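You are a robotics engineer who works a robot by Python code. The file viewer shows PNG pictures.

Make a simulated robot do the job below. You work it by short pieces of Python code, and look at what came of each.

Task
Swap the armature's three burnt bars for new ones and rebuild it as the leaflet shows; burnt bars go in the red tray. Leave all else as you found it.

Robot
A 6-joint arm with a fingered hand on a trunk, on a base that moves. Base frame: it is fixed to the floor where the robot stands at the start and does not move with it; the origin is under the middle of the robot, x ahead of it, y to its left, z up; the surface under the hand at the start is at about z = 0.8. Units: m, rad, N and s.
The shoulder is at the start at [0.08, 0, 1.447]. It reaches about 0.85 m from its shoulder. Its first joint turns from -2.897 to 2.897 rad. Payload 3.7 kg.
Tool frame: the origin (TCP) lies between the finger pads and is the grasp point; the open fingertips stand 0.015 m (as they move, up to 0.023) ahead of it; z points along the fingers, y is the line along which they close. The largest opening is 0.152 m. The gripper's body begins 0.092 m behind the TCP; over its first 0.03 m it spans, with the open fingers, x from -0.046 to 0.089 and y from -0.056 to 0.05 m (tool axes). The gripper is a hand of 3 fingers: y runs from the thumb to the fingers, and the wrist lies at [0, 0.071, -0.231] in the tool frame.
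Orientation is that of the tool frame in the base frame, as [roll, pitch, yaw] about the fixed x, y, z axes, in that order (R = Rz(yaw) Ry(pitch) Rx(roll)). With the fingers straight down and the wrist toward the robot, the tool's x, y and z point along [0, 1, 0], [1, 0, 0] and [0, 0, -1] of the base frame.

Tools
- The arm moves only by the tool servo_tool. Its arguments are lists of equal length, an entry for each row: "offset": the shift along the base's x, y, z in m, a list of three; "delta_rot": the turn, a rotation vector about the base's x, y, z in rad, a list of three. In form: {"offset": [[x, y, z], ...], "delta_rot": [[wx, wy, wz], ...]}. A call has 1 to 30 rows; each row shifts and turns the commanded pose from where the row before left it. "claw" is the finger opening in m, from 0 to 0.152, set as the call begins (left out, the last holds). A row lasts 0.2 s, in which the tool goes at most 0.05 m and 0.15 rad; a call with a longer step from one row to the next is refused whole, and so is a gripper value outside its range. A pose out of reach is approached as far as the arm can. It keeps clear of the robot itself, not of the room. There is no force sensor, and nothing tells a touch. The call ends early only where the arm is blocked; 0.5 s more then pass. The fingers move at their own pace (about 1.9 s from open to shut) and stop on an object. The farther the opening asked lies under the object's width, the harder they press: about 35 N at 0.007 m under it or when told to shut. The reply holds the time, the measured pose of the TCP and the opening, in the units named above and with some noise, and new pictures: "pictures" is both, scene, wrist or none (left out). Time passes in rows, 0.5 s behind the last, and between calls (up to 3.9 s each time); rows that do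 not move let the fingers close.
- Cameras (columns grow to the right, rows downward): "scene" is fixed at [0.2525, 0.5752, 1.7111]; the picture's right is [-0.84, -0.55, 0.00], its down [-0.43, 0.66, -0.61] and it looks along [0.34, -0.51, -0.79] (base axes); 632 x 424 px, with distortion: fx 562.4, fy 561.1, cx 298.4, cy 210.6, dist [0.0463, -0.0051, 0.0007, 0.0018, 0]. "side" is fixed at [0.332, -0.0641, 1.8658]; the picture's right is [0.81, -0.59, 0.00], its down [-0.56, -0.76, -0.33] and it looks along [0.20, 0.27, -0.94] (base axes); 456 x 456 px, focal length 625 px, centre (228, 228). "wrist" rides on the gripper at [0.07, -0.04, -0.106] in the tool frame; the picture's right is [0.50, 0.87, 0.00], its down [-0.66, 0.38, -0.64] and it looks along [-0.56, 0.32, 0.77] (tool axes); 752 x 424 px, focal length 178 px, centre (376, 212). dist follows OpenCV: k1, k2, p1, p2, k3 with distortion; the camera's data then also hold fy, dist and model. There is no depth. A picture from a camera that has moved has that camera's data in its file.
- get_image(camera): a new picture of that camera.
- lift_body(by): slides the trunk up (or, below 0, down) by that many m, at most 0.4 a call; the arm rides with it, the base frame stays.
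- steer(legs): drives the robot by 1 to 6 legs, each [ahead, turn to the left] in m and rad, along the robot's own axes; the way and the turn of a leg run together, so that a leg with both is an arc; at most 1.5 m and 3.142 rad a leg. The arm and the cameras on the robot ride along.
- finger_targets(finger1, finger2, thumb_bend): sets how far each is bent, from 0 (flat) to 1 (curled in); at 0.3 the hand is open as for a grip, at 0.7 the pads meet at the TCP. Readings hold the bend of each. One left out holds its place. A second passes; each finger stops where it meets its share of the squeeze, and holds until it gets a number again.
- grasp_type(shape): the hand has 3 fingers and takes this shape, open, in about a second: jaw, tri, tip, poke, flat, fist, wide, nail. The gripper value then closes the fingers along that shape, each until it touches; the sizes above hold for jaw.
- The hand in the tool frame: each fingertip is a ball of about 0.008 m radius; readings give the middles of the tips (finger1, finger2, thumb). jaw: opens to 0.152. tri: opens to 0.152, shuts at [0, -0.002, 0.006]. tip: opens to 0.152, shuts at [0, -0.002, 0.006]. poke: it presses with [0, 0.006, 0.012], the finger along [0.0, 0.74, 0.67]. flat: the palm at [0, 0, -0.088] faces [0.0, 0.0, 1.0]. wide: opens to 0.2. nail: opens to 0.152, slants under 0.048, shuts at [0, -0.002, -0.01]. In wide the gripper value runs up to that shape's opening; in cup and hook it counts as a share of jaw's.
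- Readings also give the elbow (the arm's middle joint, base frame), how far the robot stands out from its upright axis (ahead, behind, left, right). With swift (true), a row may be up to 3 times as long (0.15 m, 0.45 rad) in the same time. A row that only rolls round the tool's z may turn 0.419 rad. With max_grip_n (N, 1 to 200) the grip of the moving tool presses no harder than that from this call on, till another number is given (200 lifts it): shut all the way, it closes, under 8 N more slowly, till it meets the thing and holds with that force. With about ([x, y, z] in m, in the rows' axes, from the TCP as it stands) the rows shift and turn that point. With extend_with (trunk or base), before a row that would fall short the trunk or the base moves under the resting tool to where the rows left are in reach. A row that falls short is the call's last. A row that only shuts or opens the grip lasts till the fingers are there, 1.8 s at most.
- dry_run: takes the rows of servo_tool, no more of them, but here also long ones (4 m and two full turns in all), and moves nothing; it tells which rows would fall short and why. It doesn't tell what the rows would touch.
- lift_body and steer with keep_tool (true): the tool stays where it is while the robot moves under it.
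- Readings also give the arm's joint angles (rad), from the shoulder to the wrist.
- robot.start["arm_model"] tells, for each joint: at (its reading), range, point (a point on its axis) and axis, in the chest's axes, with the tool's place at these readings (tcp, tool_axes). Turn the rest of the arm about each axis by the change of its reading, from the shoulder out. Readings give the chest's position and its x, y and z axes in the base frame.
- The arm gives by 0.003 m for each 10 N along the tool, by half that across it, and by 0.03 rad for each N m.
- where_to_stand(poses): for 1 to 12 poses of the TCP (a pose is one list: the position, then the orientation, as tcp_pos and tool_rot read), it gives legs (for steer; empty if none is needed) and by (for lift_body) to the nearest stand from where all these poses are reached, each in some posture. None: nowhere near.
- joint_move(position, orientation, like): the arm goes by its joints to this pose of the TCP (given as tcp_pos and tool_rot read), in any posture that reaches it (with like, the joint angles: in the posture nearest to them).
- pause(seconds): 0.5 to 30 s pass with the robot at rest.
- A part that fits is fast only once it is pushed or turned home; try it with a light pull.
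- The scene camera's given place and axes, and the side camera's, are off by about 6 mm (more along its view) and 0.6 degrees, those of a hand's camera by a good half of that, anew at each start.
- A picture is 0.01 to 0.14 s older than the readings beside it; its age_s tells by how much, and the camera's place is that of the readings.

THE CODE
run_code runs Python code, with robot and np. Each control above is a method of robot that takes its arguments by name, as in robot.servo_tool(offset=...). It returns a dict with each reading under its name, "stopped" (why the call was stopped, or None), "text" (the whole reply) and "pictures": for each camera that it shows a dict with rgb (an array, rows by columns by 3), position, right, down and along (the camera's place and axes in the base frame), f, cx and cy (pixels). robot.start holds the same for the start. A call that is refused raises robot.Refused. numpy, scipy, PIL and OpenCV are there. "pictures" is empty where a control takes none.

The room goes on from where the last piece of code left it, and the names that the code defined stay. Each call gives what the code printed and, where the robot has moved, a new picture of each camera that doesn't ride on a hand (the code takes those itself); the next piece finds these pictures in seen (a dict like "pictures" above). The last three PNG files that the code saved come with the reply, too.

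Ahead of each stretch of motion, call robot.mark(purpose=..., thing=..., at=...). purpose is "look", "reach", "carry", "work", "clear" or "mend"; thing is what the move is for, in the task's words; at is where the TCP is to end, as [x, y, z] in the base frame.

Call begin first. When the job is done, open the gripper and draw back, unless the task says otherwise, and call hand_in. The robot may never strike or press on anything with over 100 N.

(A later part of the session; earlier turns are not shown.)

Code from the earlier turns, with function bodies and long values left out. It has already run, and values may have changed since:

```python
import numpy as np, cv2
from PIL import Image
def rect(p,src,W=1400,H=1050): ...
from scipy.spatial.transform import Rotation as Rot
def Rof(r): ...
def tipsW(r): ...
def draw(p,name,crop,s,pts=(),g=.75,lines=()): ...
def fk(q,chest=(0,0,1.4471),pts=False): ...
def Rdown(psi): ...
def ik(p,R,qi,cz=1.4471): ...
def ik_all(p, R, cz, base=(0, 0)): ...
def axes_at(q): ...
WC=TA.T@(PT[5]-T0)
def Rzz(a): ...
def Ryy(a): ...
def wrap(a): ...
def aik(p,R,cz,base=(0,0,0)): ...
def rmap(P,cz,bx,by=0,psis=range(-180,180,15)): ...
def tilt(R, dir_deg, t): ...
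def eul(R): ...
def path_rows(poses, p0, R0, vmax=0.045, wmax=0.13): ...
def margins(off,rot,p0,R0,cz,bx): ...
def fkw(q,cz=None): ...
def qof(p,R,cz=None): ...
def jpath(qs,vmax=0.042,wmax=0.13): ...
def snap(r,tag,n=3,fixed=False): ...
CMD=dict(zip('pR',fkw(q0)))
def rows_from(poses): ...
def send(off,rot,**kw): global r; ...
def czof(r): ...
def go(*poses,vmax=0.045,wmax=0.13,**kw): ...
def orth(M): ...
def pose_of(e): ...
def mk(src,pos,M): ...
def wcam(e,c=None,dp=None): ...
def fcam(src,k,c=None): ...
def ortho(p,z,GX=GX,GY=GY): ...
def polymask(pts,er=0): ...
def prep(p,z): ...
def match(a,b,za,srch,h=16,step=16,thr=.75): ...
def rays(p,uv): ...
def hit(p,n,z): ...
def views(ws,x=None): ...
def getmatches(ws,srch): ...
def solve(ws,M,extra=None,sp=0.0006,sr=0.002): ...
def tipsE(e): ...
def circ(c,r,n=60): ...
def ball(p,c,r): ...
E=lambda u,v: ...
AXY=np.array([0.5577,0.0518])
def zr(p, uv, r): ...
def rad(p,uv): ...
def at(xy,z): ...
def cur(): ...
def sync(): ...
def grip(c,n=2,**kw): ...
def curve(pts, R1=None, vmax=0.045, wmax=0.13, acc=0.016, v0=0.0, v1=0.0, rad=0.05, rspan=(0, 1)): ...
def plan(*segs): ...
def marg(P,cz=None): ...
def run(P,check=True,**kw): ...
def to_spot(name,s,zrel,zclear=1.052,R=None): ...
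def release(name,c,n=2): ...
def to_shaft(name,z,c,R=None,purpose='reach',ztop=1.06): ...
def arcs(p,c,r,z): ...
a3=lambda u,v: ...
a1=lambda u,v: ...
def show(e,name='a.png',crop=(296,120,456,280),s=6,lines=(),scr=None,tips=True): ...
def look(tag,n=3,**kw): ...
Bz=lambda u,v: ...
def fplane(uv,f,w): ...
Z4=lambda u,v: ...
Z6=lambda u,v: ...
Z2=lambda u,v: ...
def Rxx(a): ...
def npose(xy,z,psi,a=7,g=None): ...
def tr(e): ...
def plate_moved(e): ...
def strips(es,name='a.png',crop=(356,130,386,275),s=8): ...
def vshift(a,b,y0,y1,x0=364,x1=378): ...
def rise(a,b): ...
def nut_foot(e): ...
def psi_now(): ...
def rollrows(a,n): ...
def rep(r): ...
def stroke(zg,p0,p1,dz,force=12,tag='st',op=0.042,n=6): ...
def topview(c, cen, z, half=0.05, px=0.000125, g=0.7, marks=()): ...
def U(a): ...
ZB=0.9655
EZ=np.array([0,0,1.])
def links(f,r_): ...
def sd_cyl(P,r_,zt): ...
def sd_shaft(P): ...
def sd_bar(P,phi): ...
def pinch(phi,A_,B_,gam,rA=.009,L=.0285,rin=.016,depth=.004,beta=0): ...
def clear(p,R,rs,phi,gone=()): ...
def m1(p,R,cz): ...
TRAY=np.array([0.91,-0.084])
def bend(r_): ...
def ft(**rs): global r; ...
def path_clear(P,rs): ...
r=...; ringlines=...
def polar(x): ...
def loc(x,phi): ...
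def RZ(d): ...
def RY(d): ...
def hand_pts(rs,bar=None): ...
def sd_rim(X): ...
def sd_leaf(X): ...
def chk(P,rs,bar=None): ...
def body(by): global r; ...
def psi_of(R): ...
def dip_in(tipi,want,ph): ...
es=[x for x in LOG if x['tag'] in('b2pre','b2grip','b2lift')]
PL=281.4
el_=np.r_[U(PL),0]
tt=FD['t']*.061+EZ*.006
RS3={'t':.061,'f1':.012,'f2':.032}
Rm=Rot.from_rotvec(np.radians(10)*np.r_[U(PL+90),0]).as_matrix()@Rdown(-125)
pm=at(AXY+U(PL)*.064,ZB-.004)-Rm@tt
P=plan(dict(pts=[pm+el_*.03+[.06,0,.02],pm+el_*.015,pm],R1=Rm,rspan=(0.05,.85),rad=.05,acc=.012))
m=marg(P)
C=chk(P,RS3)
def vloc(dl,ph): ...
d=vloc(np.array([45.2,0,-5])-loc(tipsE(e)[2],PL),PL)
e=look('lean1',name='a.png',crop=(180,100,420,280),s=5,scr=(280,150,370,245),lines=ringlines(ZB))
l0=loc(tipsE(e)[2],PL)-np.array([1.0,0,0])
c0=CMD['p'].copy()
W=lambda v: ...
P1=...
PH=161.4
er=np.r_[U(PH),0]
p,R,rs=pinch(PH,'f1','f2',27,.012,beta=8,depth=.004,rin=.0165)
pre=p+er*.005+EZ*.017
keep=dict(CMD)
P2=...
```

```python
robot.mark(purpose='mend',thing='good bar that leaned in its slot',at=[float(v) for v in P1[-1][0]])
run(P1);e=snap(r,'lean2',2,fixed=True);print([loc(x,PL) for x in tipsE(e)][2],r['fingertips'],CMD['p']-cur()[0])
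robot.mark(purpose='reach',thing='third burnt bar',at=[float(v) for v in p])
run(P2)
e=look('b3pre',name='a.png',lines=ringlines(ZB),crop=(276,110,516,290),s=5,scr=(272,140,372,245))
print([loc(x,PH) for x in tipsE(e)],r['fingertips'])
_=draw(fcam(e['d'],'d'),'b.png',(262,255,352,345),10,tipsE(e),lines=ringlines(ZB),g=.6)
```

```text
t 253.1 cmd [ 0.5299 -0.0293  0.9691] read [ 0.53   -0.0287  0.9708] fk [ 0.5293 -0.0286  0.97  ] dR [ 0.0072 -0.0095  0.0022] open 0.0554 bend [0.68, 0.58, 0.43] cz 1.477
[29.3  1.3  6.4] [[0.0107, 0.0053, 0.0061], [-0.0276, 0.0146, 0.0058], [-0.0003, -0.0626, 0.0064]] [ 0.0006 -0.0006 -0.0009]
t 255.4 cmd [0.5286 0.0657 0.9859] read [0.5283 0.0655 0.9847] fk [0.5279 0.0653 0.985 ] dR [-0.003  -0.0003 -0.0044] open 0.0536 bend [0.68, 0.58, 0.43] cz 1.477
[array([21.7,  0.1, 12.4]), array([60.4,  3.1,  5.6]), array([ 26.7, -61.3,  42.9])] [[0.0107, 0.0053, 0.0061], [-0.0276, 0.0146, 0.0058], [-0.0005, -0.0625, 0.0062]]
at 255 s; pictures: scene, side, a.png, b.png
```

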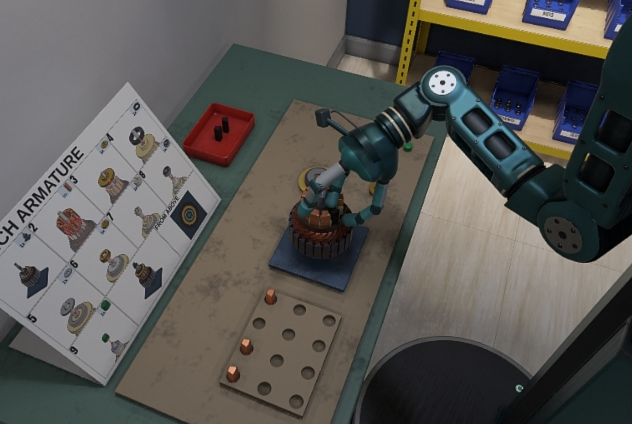

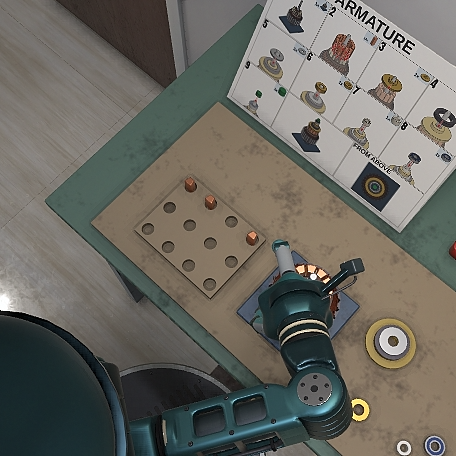

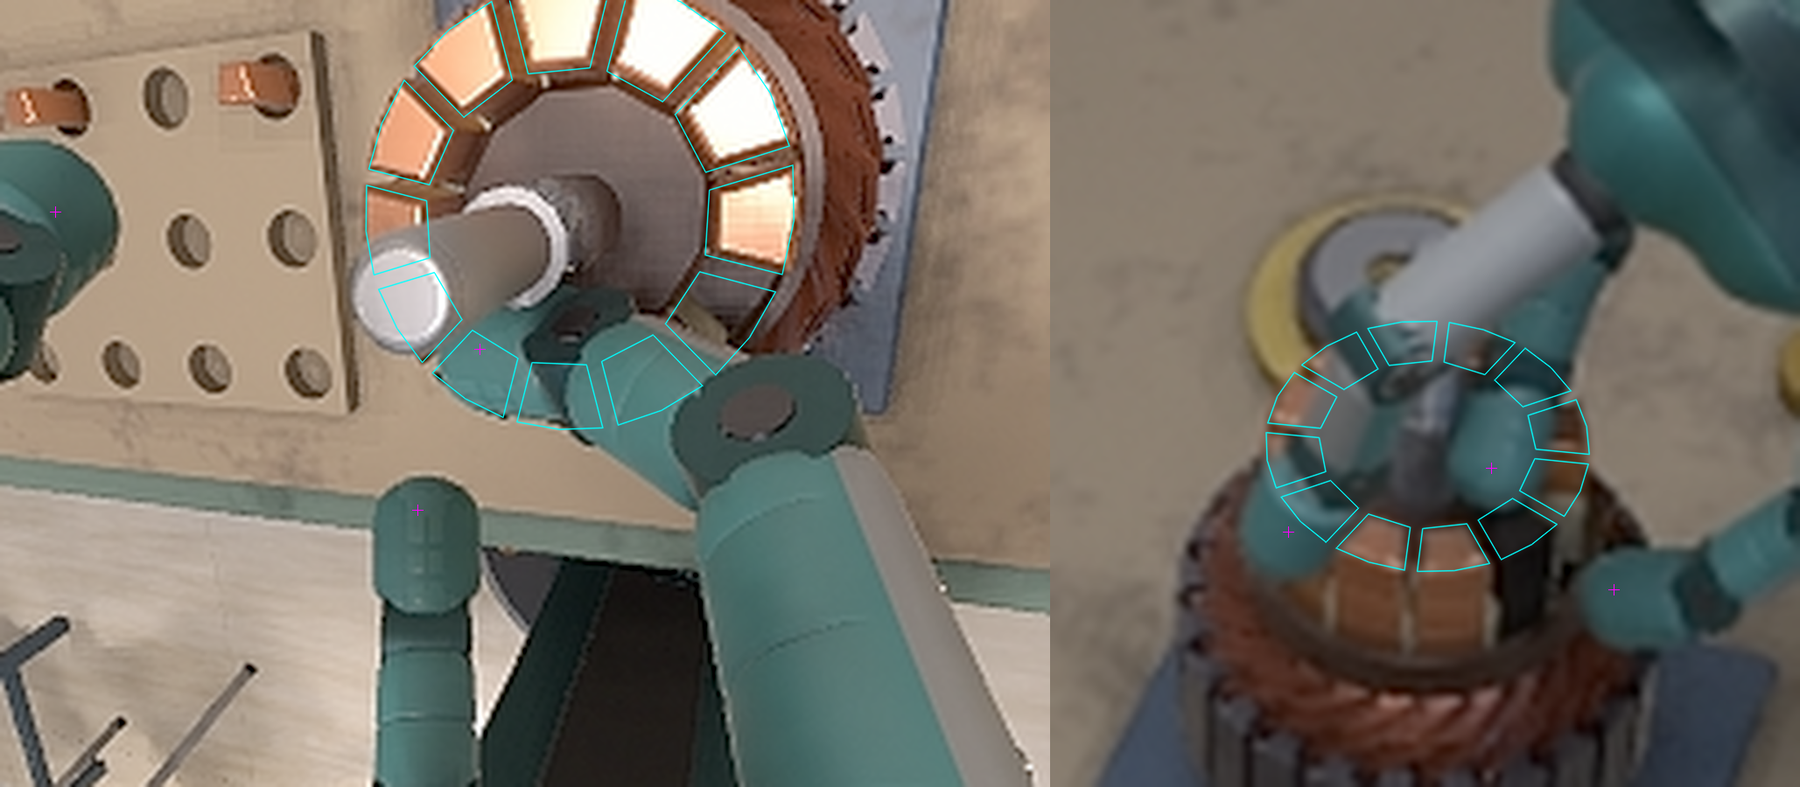

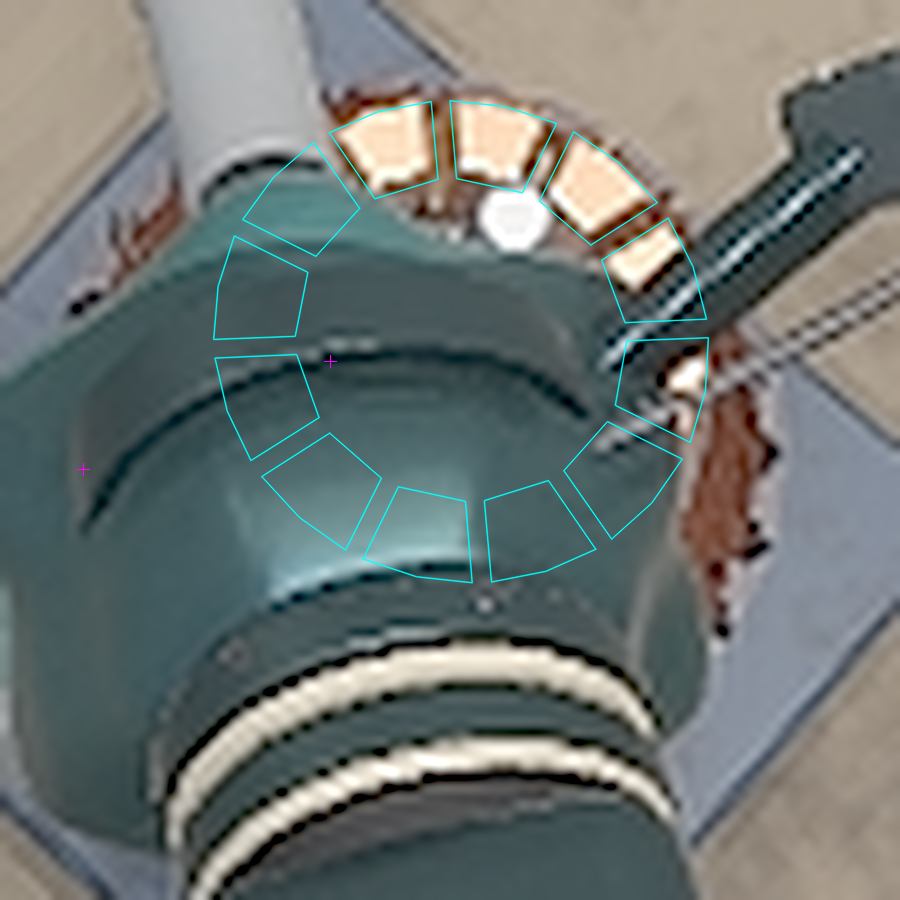

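```python
pf,Rf=cur();now=loc(tipsE(e)[0],PH)
Pq,Qq=links('f1',.012)
for want in [(16.5,0,-4.5),(16.5,1,-4),(16.5,2,-4),(16.5,2,-3),(16,2,-3),(16,1.5,-3.5),(16.5,3,-3)]:
    X=Pq@Rf.T+pf+vloc(np.array(want)-now,PH)
    print(want,'shaft',round(1e3*(sd_shaft(X)-Qq).min(),1),{a:round(1e3*(sd_bar(X,a)-Qq).min(),1) for a in(131.4,161.4,221.4)})
```

```text
(16.5, 0, -4.5) shaft -0.7 {131.4: np.float64(2.5), 161.4: np.float64(-0.8), 221.4: np.float64(1.2)}
(16.5, 1, -4) shaft -0.2 {131.4: np.float64(3.3), 161.4: np.float64(-0.8), 221.4: np.float64(0.9)}
(16.5, 2, -4) shaft 0.3 {131.4: np.float64(4.1), 161.4: np.float64(-0.8), 221.4: np.float64(0.2)}
(16.5, 2, -3) shaft 0.3 {131.4: np.float64(4.1), 161.4: np.float64(-0.8), 221.4: np.float64(0.7)}
(16, 2, -3) shaft -0.1 {131.4: np.float64(4.4), 161.4: np.float64(-0.3), 221.4: np.float64(0.9)}
(16, 1.5, -3.5) shaft -0.4 {131.4: np.float64(4.0), 161.4: np.float64(-0.3), 221.4: np.float64(1.0)}
(16.5, 3, -3) shaft 0.7 {131.4: np.float64(5.0), 161.4: np.float64(-0.8), 221.4: np.float64(0.0)}
at 255 s; pictures: none, as the robot has not moved
```

```python
dip_in(0,(16.4,1.0,-4.5),PH)
e=snap(r,'b3in',2,fixed=True);print([loc(x,PH) for x in tipsE(e)],r['fingertips'],CMD['p']-cur()[0])
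l=loc(tipsE(e)[0],PH)
if l[2]<-2.5 and abs(l[1]-1)<2:
    ft(f2=.008)
e=look('b3grip',name='a.png',lines=ringlines(ZB),crop=(276,110,516,290),s=5,scr=(272,140,372,245))
print([loc(x,PH) for x in tipsE(e)],r['fingertips'],CMD['p']-cur()[0])
```

```text
t 256.6 cmd [0.5334 0.0632 0.969 ] read [0.532  0.0622 0.9677] fk [0.5321 0.0628 0.9676] dR [-0.0032  0.0004  0.0008] open 0.0529 bend [0.68, 0.58, 0.43] cz 1.477
[array([17.3,  1.5, -6.2]), array([ 55.6,   4.4, -11.8]), array([ 22.2, -60.2,  25.5])] [[0.0103, 0.0062, 0.007], [-0.0276, 0.0146, 0.0058], [-0.0005, -0.0625, 0.0062]] [0.0013 0.0004 0.0014]
t 257.9 cmd [0.5334 0.0632 0.969 ] read [0.5329 0.0627 0.9669] fk [0.532  0.0628 0.9681] dR [-0.0039 -0.0006  0.0026] open 0.0535 bend [0.68, 0.63, 0.43] cz 1.477
[[0.0106, 0.0069, 0.006], [-0.0158, 0.0095, 0.0094], [-0.0005, -0.0625, 0.0062]] None
[array([17.2,  2.5, -5.1]), array([ 43.1,  -0.1, -11.2]), array([ 22.5, -60.3,  26. ])] [[0.0106, 0.0069, 0.006], [-0.0158, 0.0095, 0.0094], [-0.0005, -0.0625, 0.0062]] [0.0014 0.0004 0.0009]
at 258 s; pictures: scene, side, a.png
```

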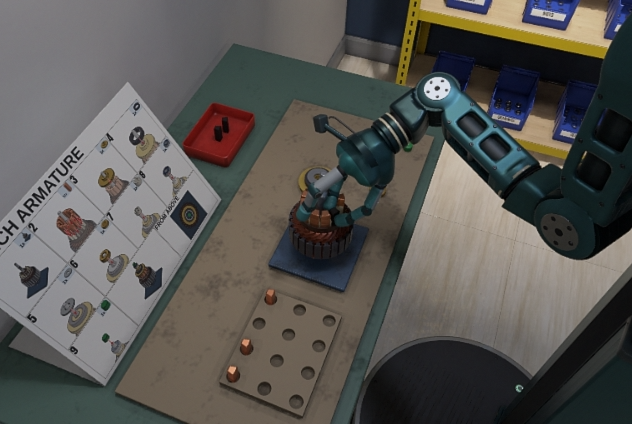

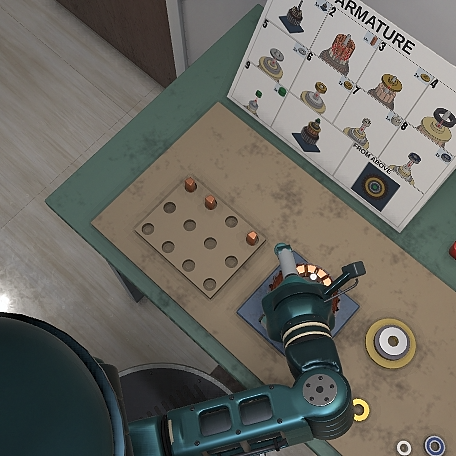

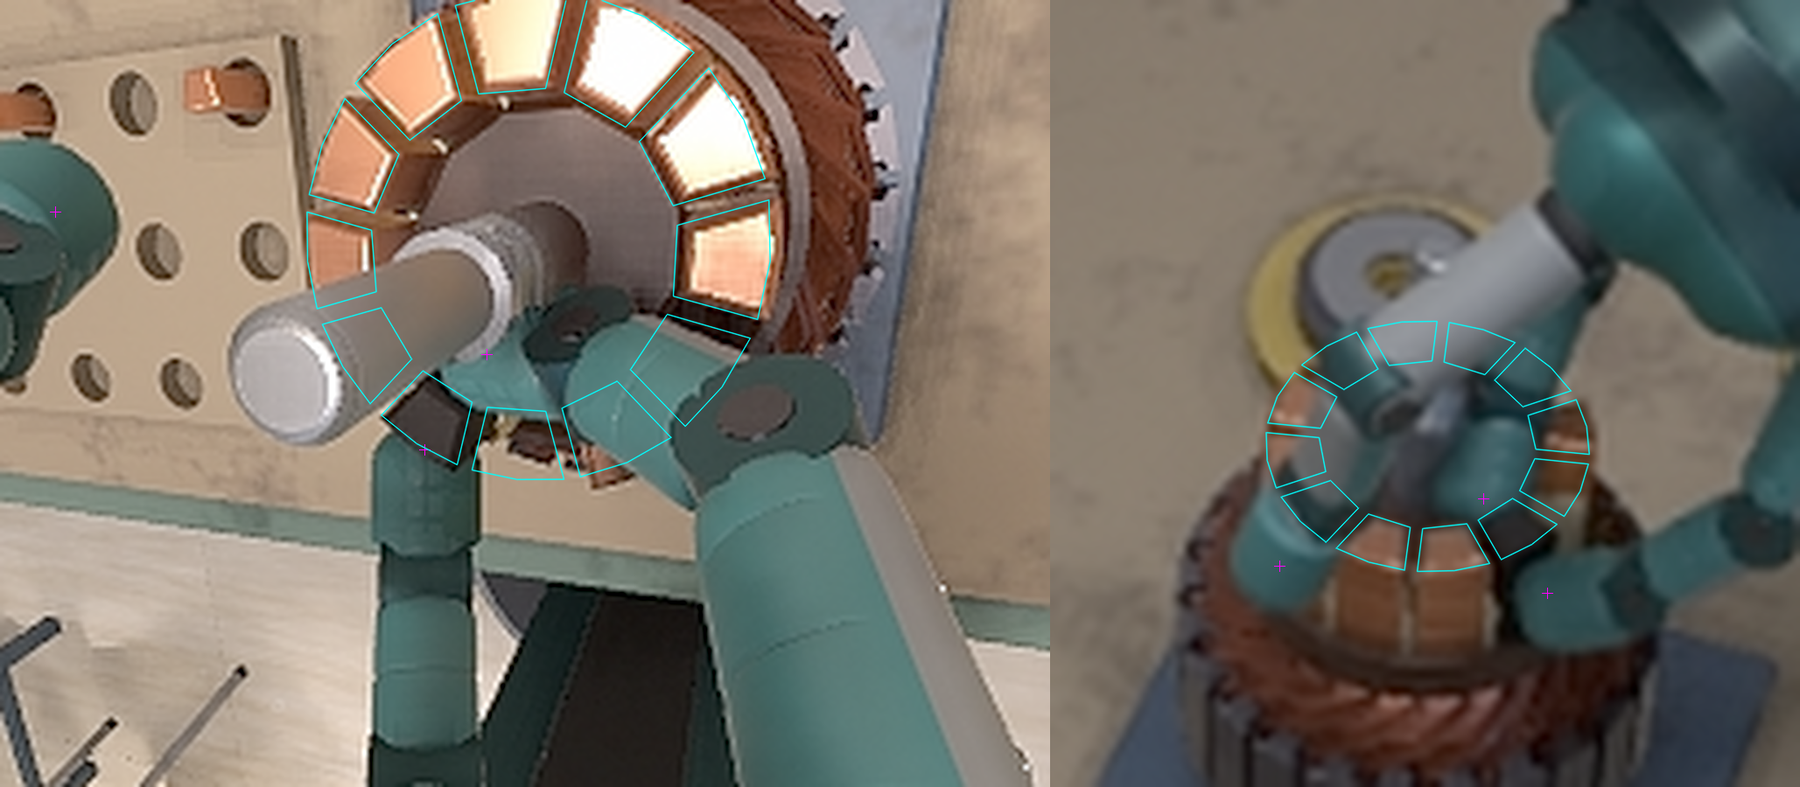

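```python
robot.mark(purpose='work',thing='third burnt bar',at=[float(v) for v in CMD['p']+[0,0,.04]])
send([[0,0,.002],[0,0,.003],[0,0,.004],[0,0,.005]],[[0,0,0]]*4)
e=look('b3lift',name='a.png',lines=ringlines(ZB),crop=(276,110,516,290),s=5,scr=(272,140,372,245))
print([loc(x,PH) for x in tipsE(e)],r['fingertips'],CMD['p']-cur()[0])
```

```text
t 259.2 cmd [0.5334 0.0632 0.983 ] read [0.5311 0.0627 0.9791] fk [0.5308 0.0635 0.9801] dR [-0.0031  0.005   0.0027] open 0.0543 bend [0.66, 0.64, 0.43] cz 1.477
[array([17.8,  1.6,  4.5]), array([43.9,  0.2,  1.3]), array([ 23.7, -60.6,  37.9])] [[0.0112, 0.0073, 0.0085], [-0.015, 0.0098, 0.0088], [-0.0005, -0.0625, 0.0062]] [ 0.0026 -0.0003  0.0028]
at 259 s; pictures: scene, side, a.png
```

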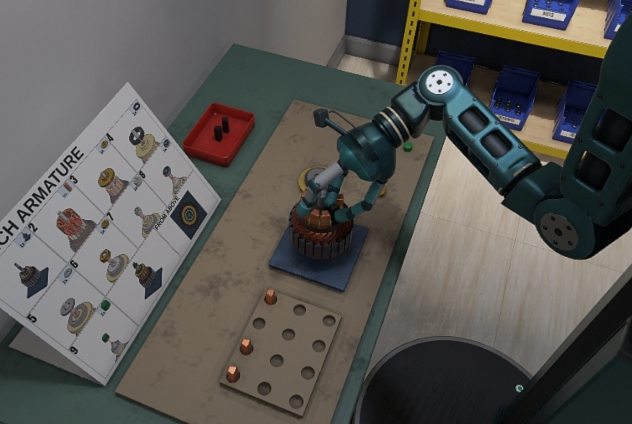

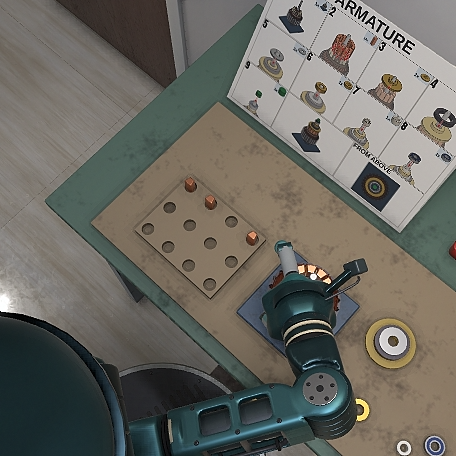

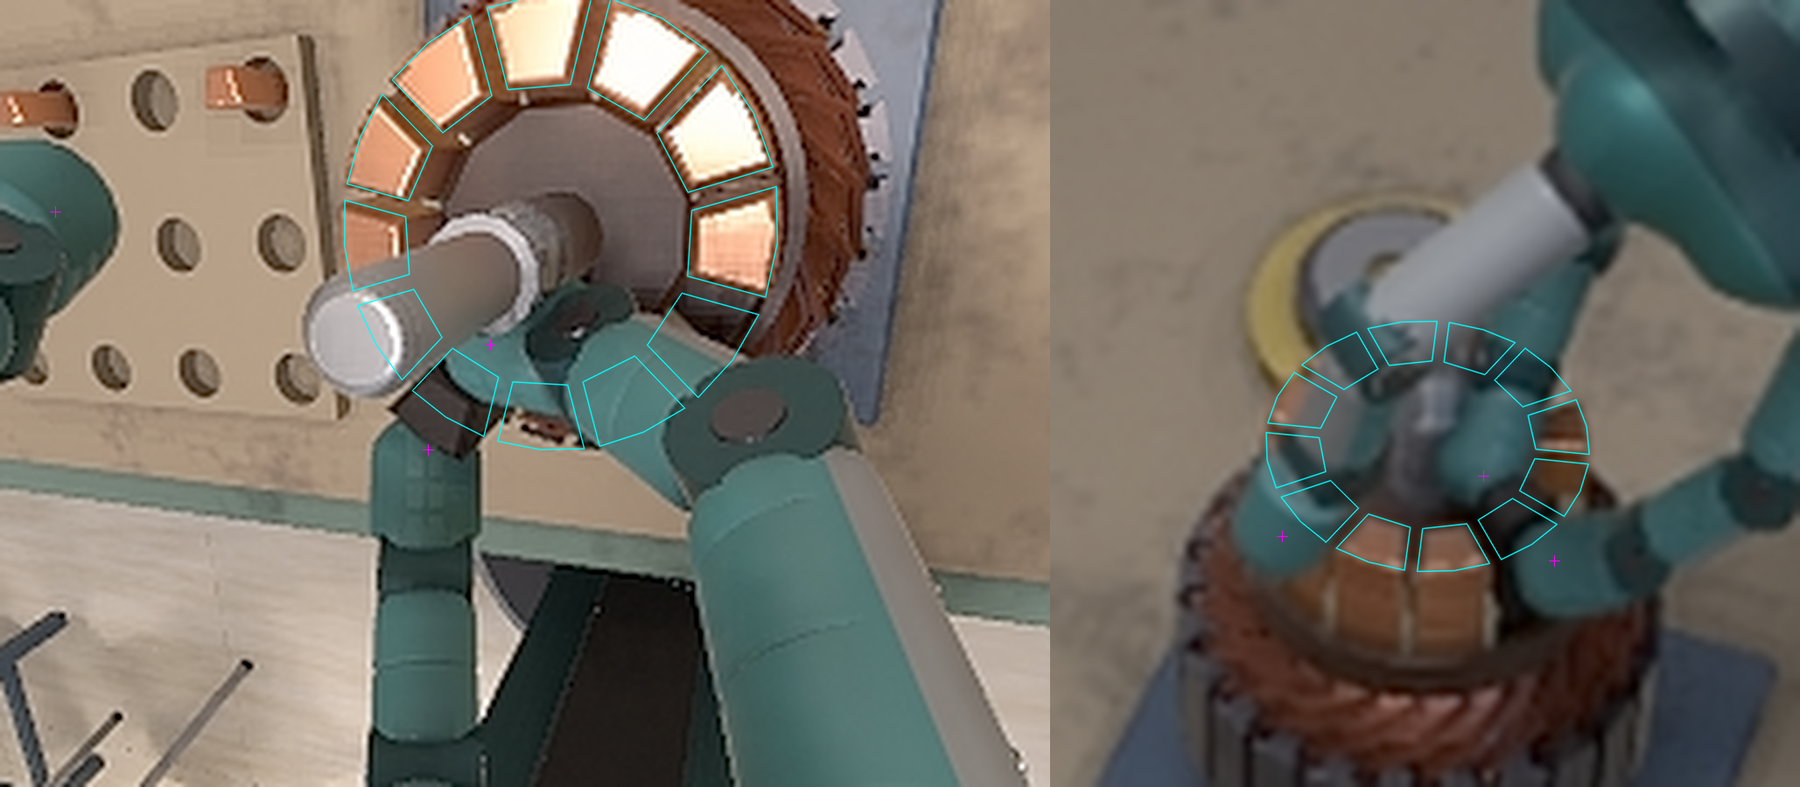

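```python
sc=fcam(e['s'],'s')
a=topview(sc,np.array(TRAY[:2]),.836,half=.1,px=.0003);b=topview(fcam(es[0]['s'],'s'),np.array(TRAY[:2]),.836,half=.1,px=.0003)
Image.fromarray(np.hstack([b,a])).save('a.png')
_=draw(sc,'b.png',(180,95,260,170),10,[at((.908,-.113),.846),at((.905,-.082),.846)])
```

```text
at 259 s; pictures: a.png, b.png
```

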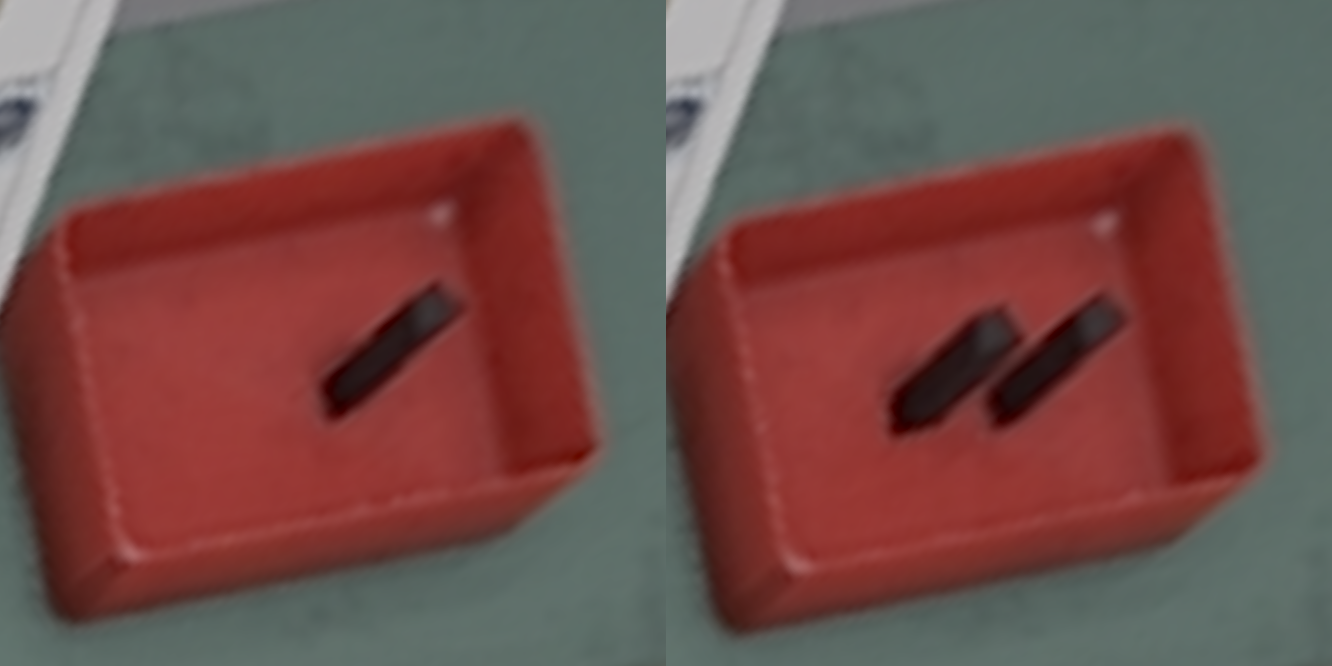

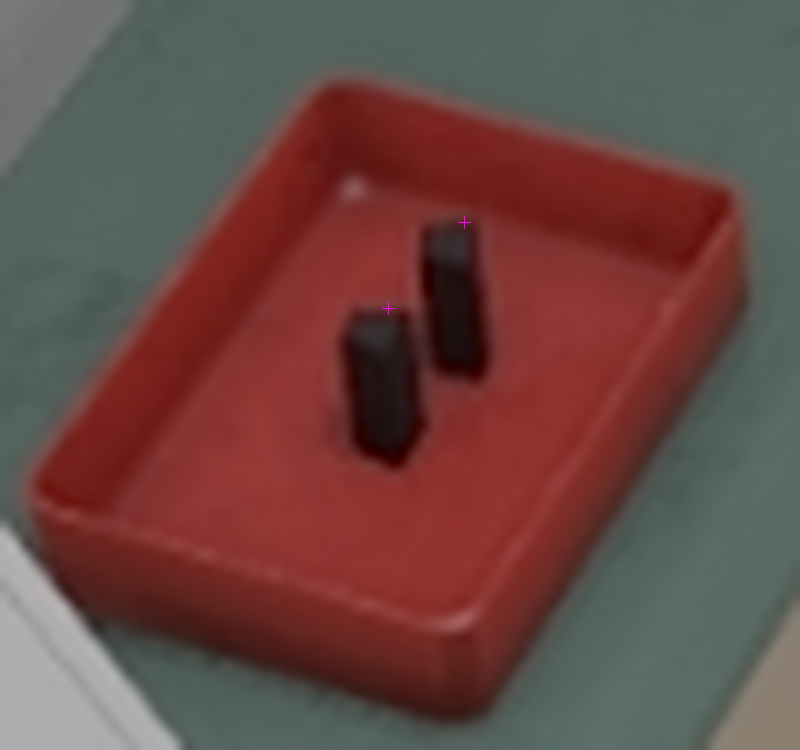

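```python
TRAY=np.array([0.907,-0.084]);pf,Rf=cur()
top=at(AXY+U(PH)*.0315,ZB+.012);BT=Rf.T@(top-pf);BF=Rf.T@(top-EZ*.035-pf)
RG3={'t':.061,'f1':.013,'f2':.018}
def sd_std(X): return np.min([np.hypot(np.maximum(np.linalg.norm(X[:,:2]-c,axis=1)-.009,0),np.maximum(X[:,2]-.845,0)) for c in([.908,-.113],[.905,-.082])],0)
H,Q=hand_pts({'t':.061,'f1':.018,'f2':.028});out=[]
for spot in [(.90,-.042),(.91,-.042),(.92,-.045),(.915,-.036),(.925,-.055)]:
  for dy in (-45,-30,-15,0):
    for tl in (0,8,15):
      for tx in (0,-8):
        Rt=RY(-tl)@Rot.from_euler('x',tx,degrees=True).as_matrix()@RZ(dy)@CMD['R'];pt=at(spot,.8135)-Rt@BF;X=H@Rt.T+pt
        cl=[round(1e3*(f(X)-Q).min()) for f in(sd_rim,sd_leaf,sd_std)]
        mm=[(cz,m1(pt,Rt,cz)) for cz in(1.33,1.30,1.27)];mm=[x for x in mm if x[1] and x[1][0]>.3]
        if mm and cl[0]>=4 and cl[2]>=2 and cl[1]>20: out.append((spot,dy,tl,tx,cl,mm[0]))
for o in out:print(o)
```

```text
((0.92, -0.045), -45, 0, 0, [4, 65, 2], (1.3, (0.4, 1.9)))
((0.92, -0.045), -30, 8, 0, [6, 76, 3], (1.27, (0.48, 1.6)))
((0.92, -0.045), -15, 15, -8, [5, 71, 10], (1.27, (0.45, 1.3)))
((0.925, -0.055), -45, 0, 0, [13, 76, 2], (1.27, (0.51, 2.1)))
((0.925, -0.055), -45, 0, -8, [8, 64, 5], (1.3, (0.4, 2.0)))
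((0.925, -0.055), -45, 8, -8, [5, 64, 2], (1.33, (0.33, 1.3)))
((0.925, -0.055), -30, 8, 0, [16, 87, 3], (1.27, (0.38, 1.5)))
((0.925, -0.055), -30, 8, -8, [10, 78, 6], (1.3, (0.34, 1.4)))
((0.925, -0.055), -30, 15, -8, [5, 78, 3], (1.3, (0.46, 1.3)))
((0.925, -0.055), -15, 15, -8, [5, 82, 8], (1.27, (0.33, 1.2)))
at 259 s; pictures: none, as the robot has not moved
```

```python
DZ=.19
Rt=RY(-9)@Rot.from_euler('x',-6,degrees=True).as_matrix()@RZ(-32)@CMD['R'];pt=at((.922,-.052),.8135)-Rt@BF;c0=CMD['p'].copy()
X=H@Rt.T+pt;print([round(1e3*(f(X)-Q).min()) for f in(sd_rim,sd_leaf,sd_std)],m1(pt,Rt,1.477-DZ),pt)
P=plan(dict(pts=[c0+er*.002+EZ*.02],vmax=.006,v1=.006),
       dict(pts=[at(c0[:2]+er[:2]*.014,1.075),(0.56,-0.03,1.075),pt+EZ*DZ],v0=.006,R1=Rt,rspan=(.15,.9),rad=.035))
m=marg(P);C=chk(P,RG3,(BT,BF));print(len(P),m,C)
if min(m)>.06 and C[0,3:].min()>=0 and C[3].min()>20:
    robot.mark(purpose='carry',thing='third burnt bar',at=[float(v) for v in pt])
    run(P)
    e=look('b3over',name='a.png',crop=(256,110,496,290),s=5)
    pf,Rf=cur();el=np.array(r['elbow']);w=pf+Rf@WC;sh=np.array([.2394,0,czof(r)])
    print(r['fingertips'],el,np.linalg.norm(np.vstack([np.linspace(sh,el,20),np.linspace(el,w,20)])-EZ*DZ-at(AXY,1.031),axis=1).min())
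    draw(fcam(e['s'],'s'),'b.png',(290,160,360,240),12,[],lines=ringlines(ZB),g=.6)
```

```text
[7, 75, 3] (0.51, 1.6) [ 0.9192 -0.0482  0.851 ]
18 [0.45, 0.44, 0.43, 0.43, 0.4, 0.34, 0.25, 0.23, 0.27, 0.41, 0.55, 0.68, 0.82, 0.97, 1.07, 0.83, 0.62, 0.51] [[ -1  -1   0   1   4  12  17  40  70  84  93 112 142 179 203 214 228 234]
 [-17 -16 -14  -9   5  34  62  65  76  88 112 128 147 174 207 239 249 253]
 [330 333 336 340 348 365 369 349 321 284 250 219 193 175 166 165 163 161]
 [281 284 287 290 299 317 330 321 296 256 216 178 143 113  93  87  90  92]]
t 263.3 cmd [ 0.9192 -0.0482  1.041 ] read [ 0.9197 -0.0468  1.0385] fk [ 0.9183 -0.0473  1.0389] dR [ 0.0004 -0.0032  0.0008] open 0.0538 bend [0.67, 0.63, 0.43] cz 1.477
[[0.0111, 0.0063, 0.0075], [-0.0156, 0.0094, 0.011], [-0.0005, -0.0625, 0.0062]] [ 0.4898 -0.0546  1.2464] 0.11945411412865566
at 263 s; pictures: scene, side, a.png, b.png
```

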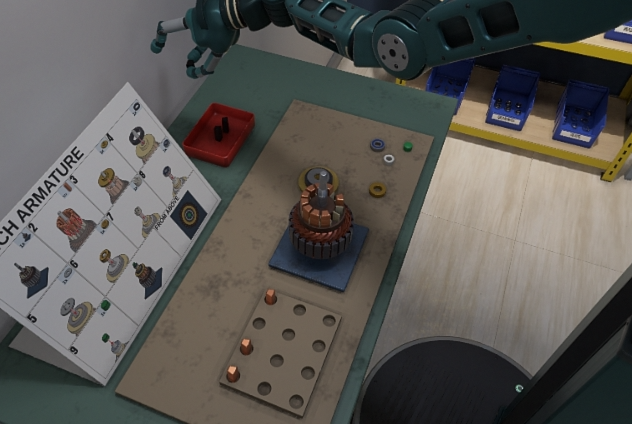

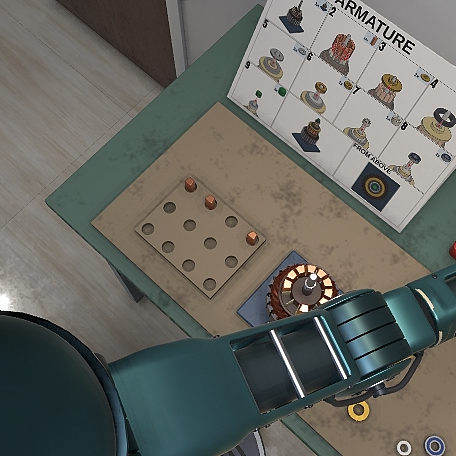

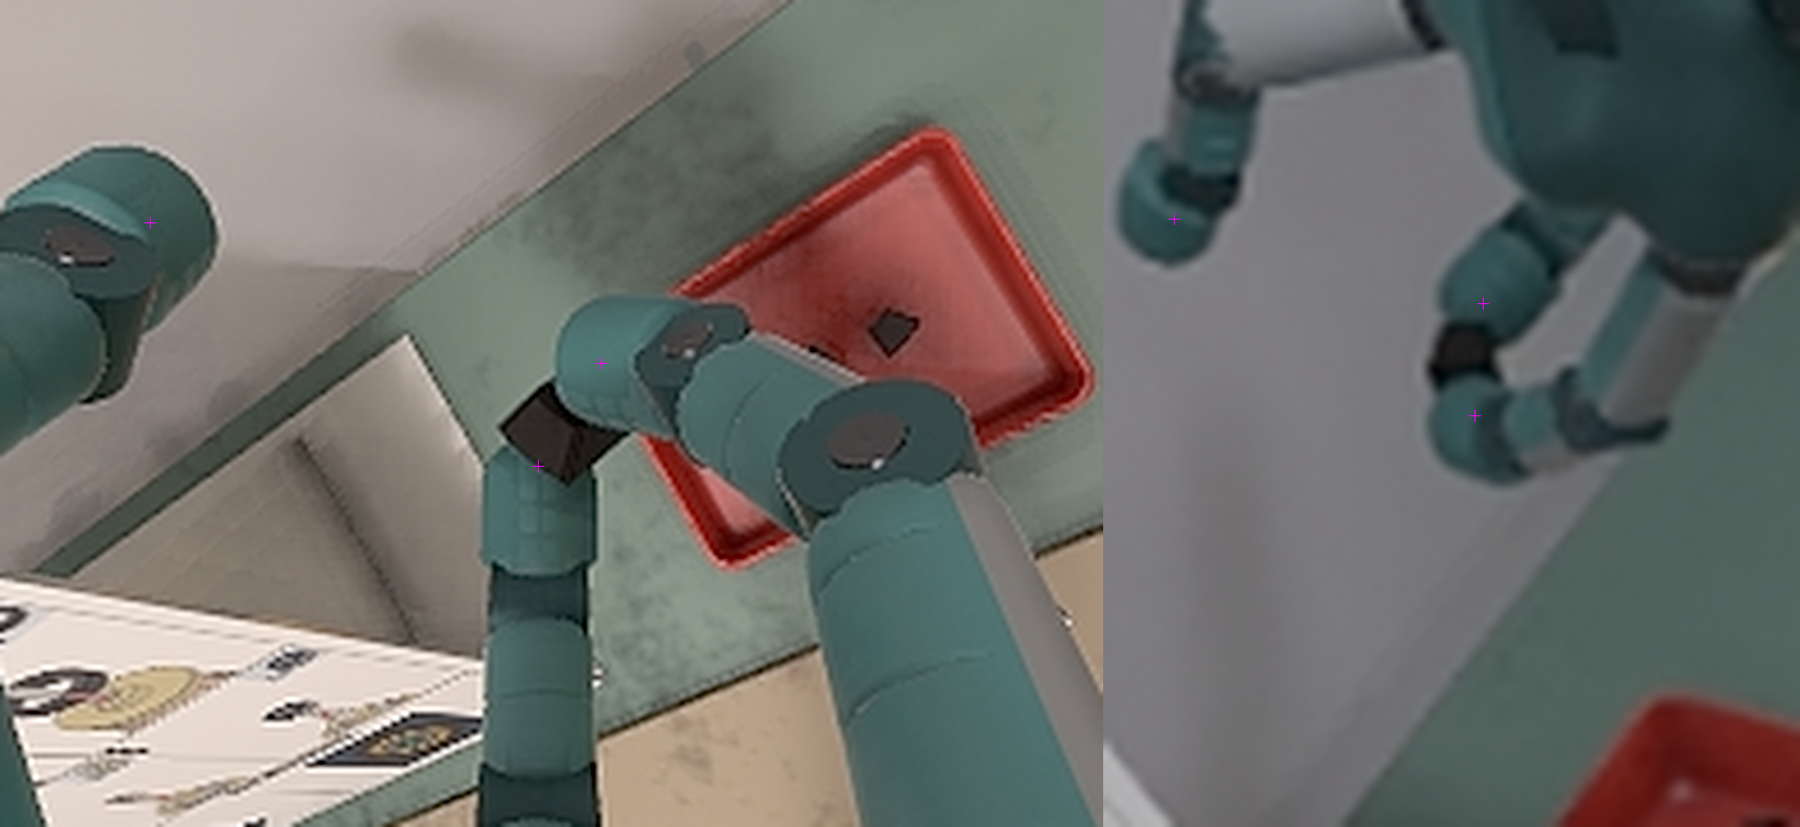

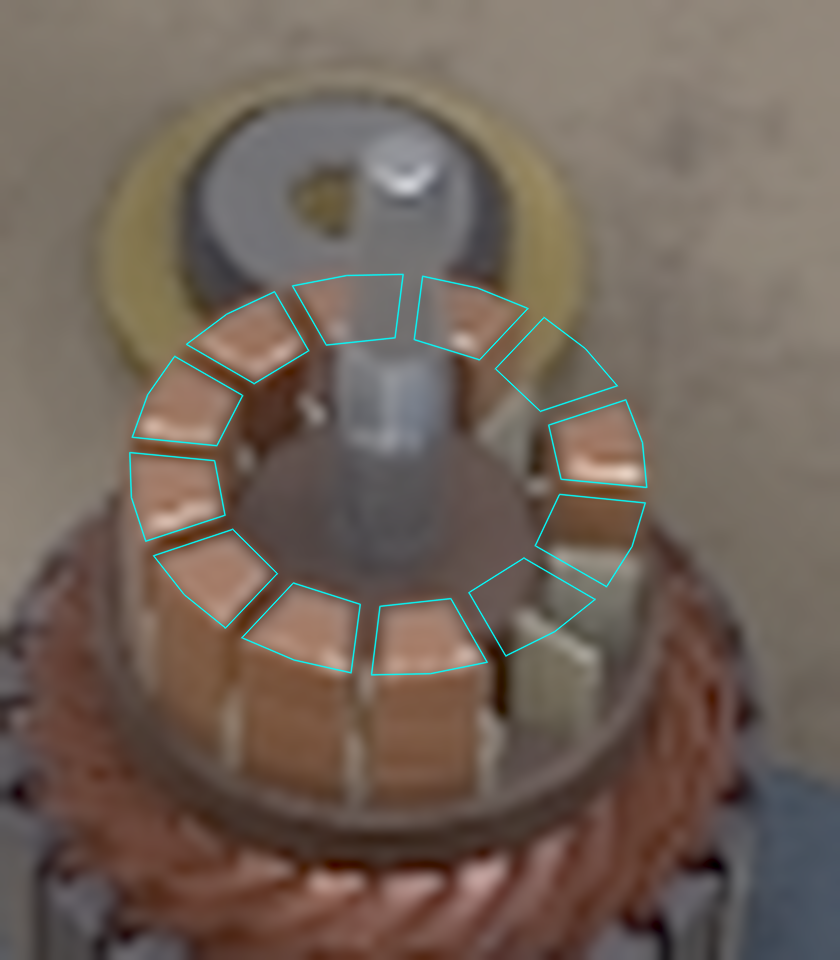

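```python
body(-DZ)
e=look('b3down',name='a.png',crop=(256,110,496,290),s=5)
print(r['fingertips'],tipsE(e))
_=draw(fcam(e['d'],'d'),'b.png',(262,255,352,345),10,[],lines=ringlines(ZB),g=.6)
```

```text
t 266.1 cmd [ 0.9192 -0.0482  0.851 ] read [ 0.9203 -0.0475  0.8502] fk [ 0.9184 -0.0474  0.8482] dR [-0.0018 -0.0045  0.002 ] open 0.0538 bend [0.67, 0.63, 0.43] cz 1.287
moved -0.19 None
[[0.0111, 0.0063, 0.0075], [-0.0156, 0.0094, 0.011], [-0.0005, -0.0625, 0.0062]] [[ 0.924  -0.0593  0.8415]
 [ 0.9108 -0.0383  0.8305]
 [ 0.9629 -0.0125  0.8757]]
at 266 s; pictures: scene, side, a.png, b.png
```

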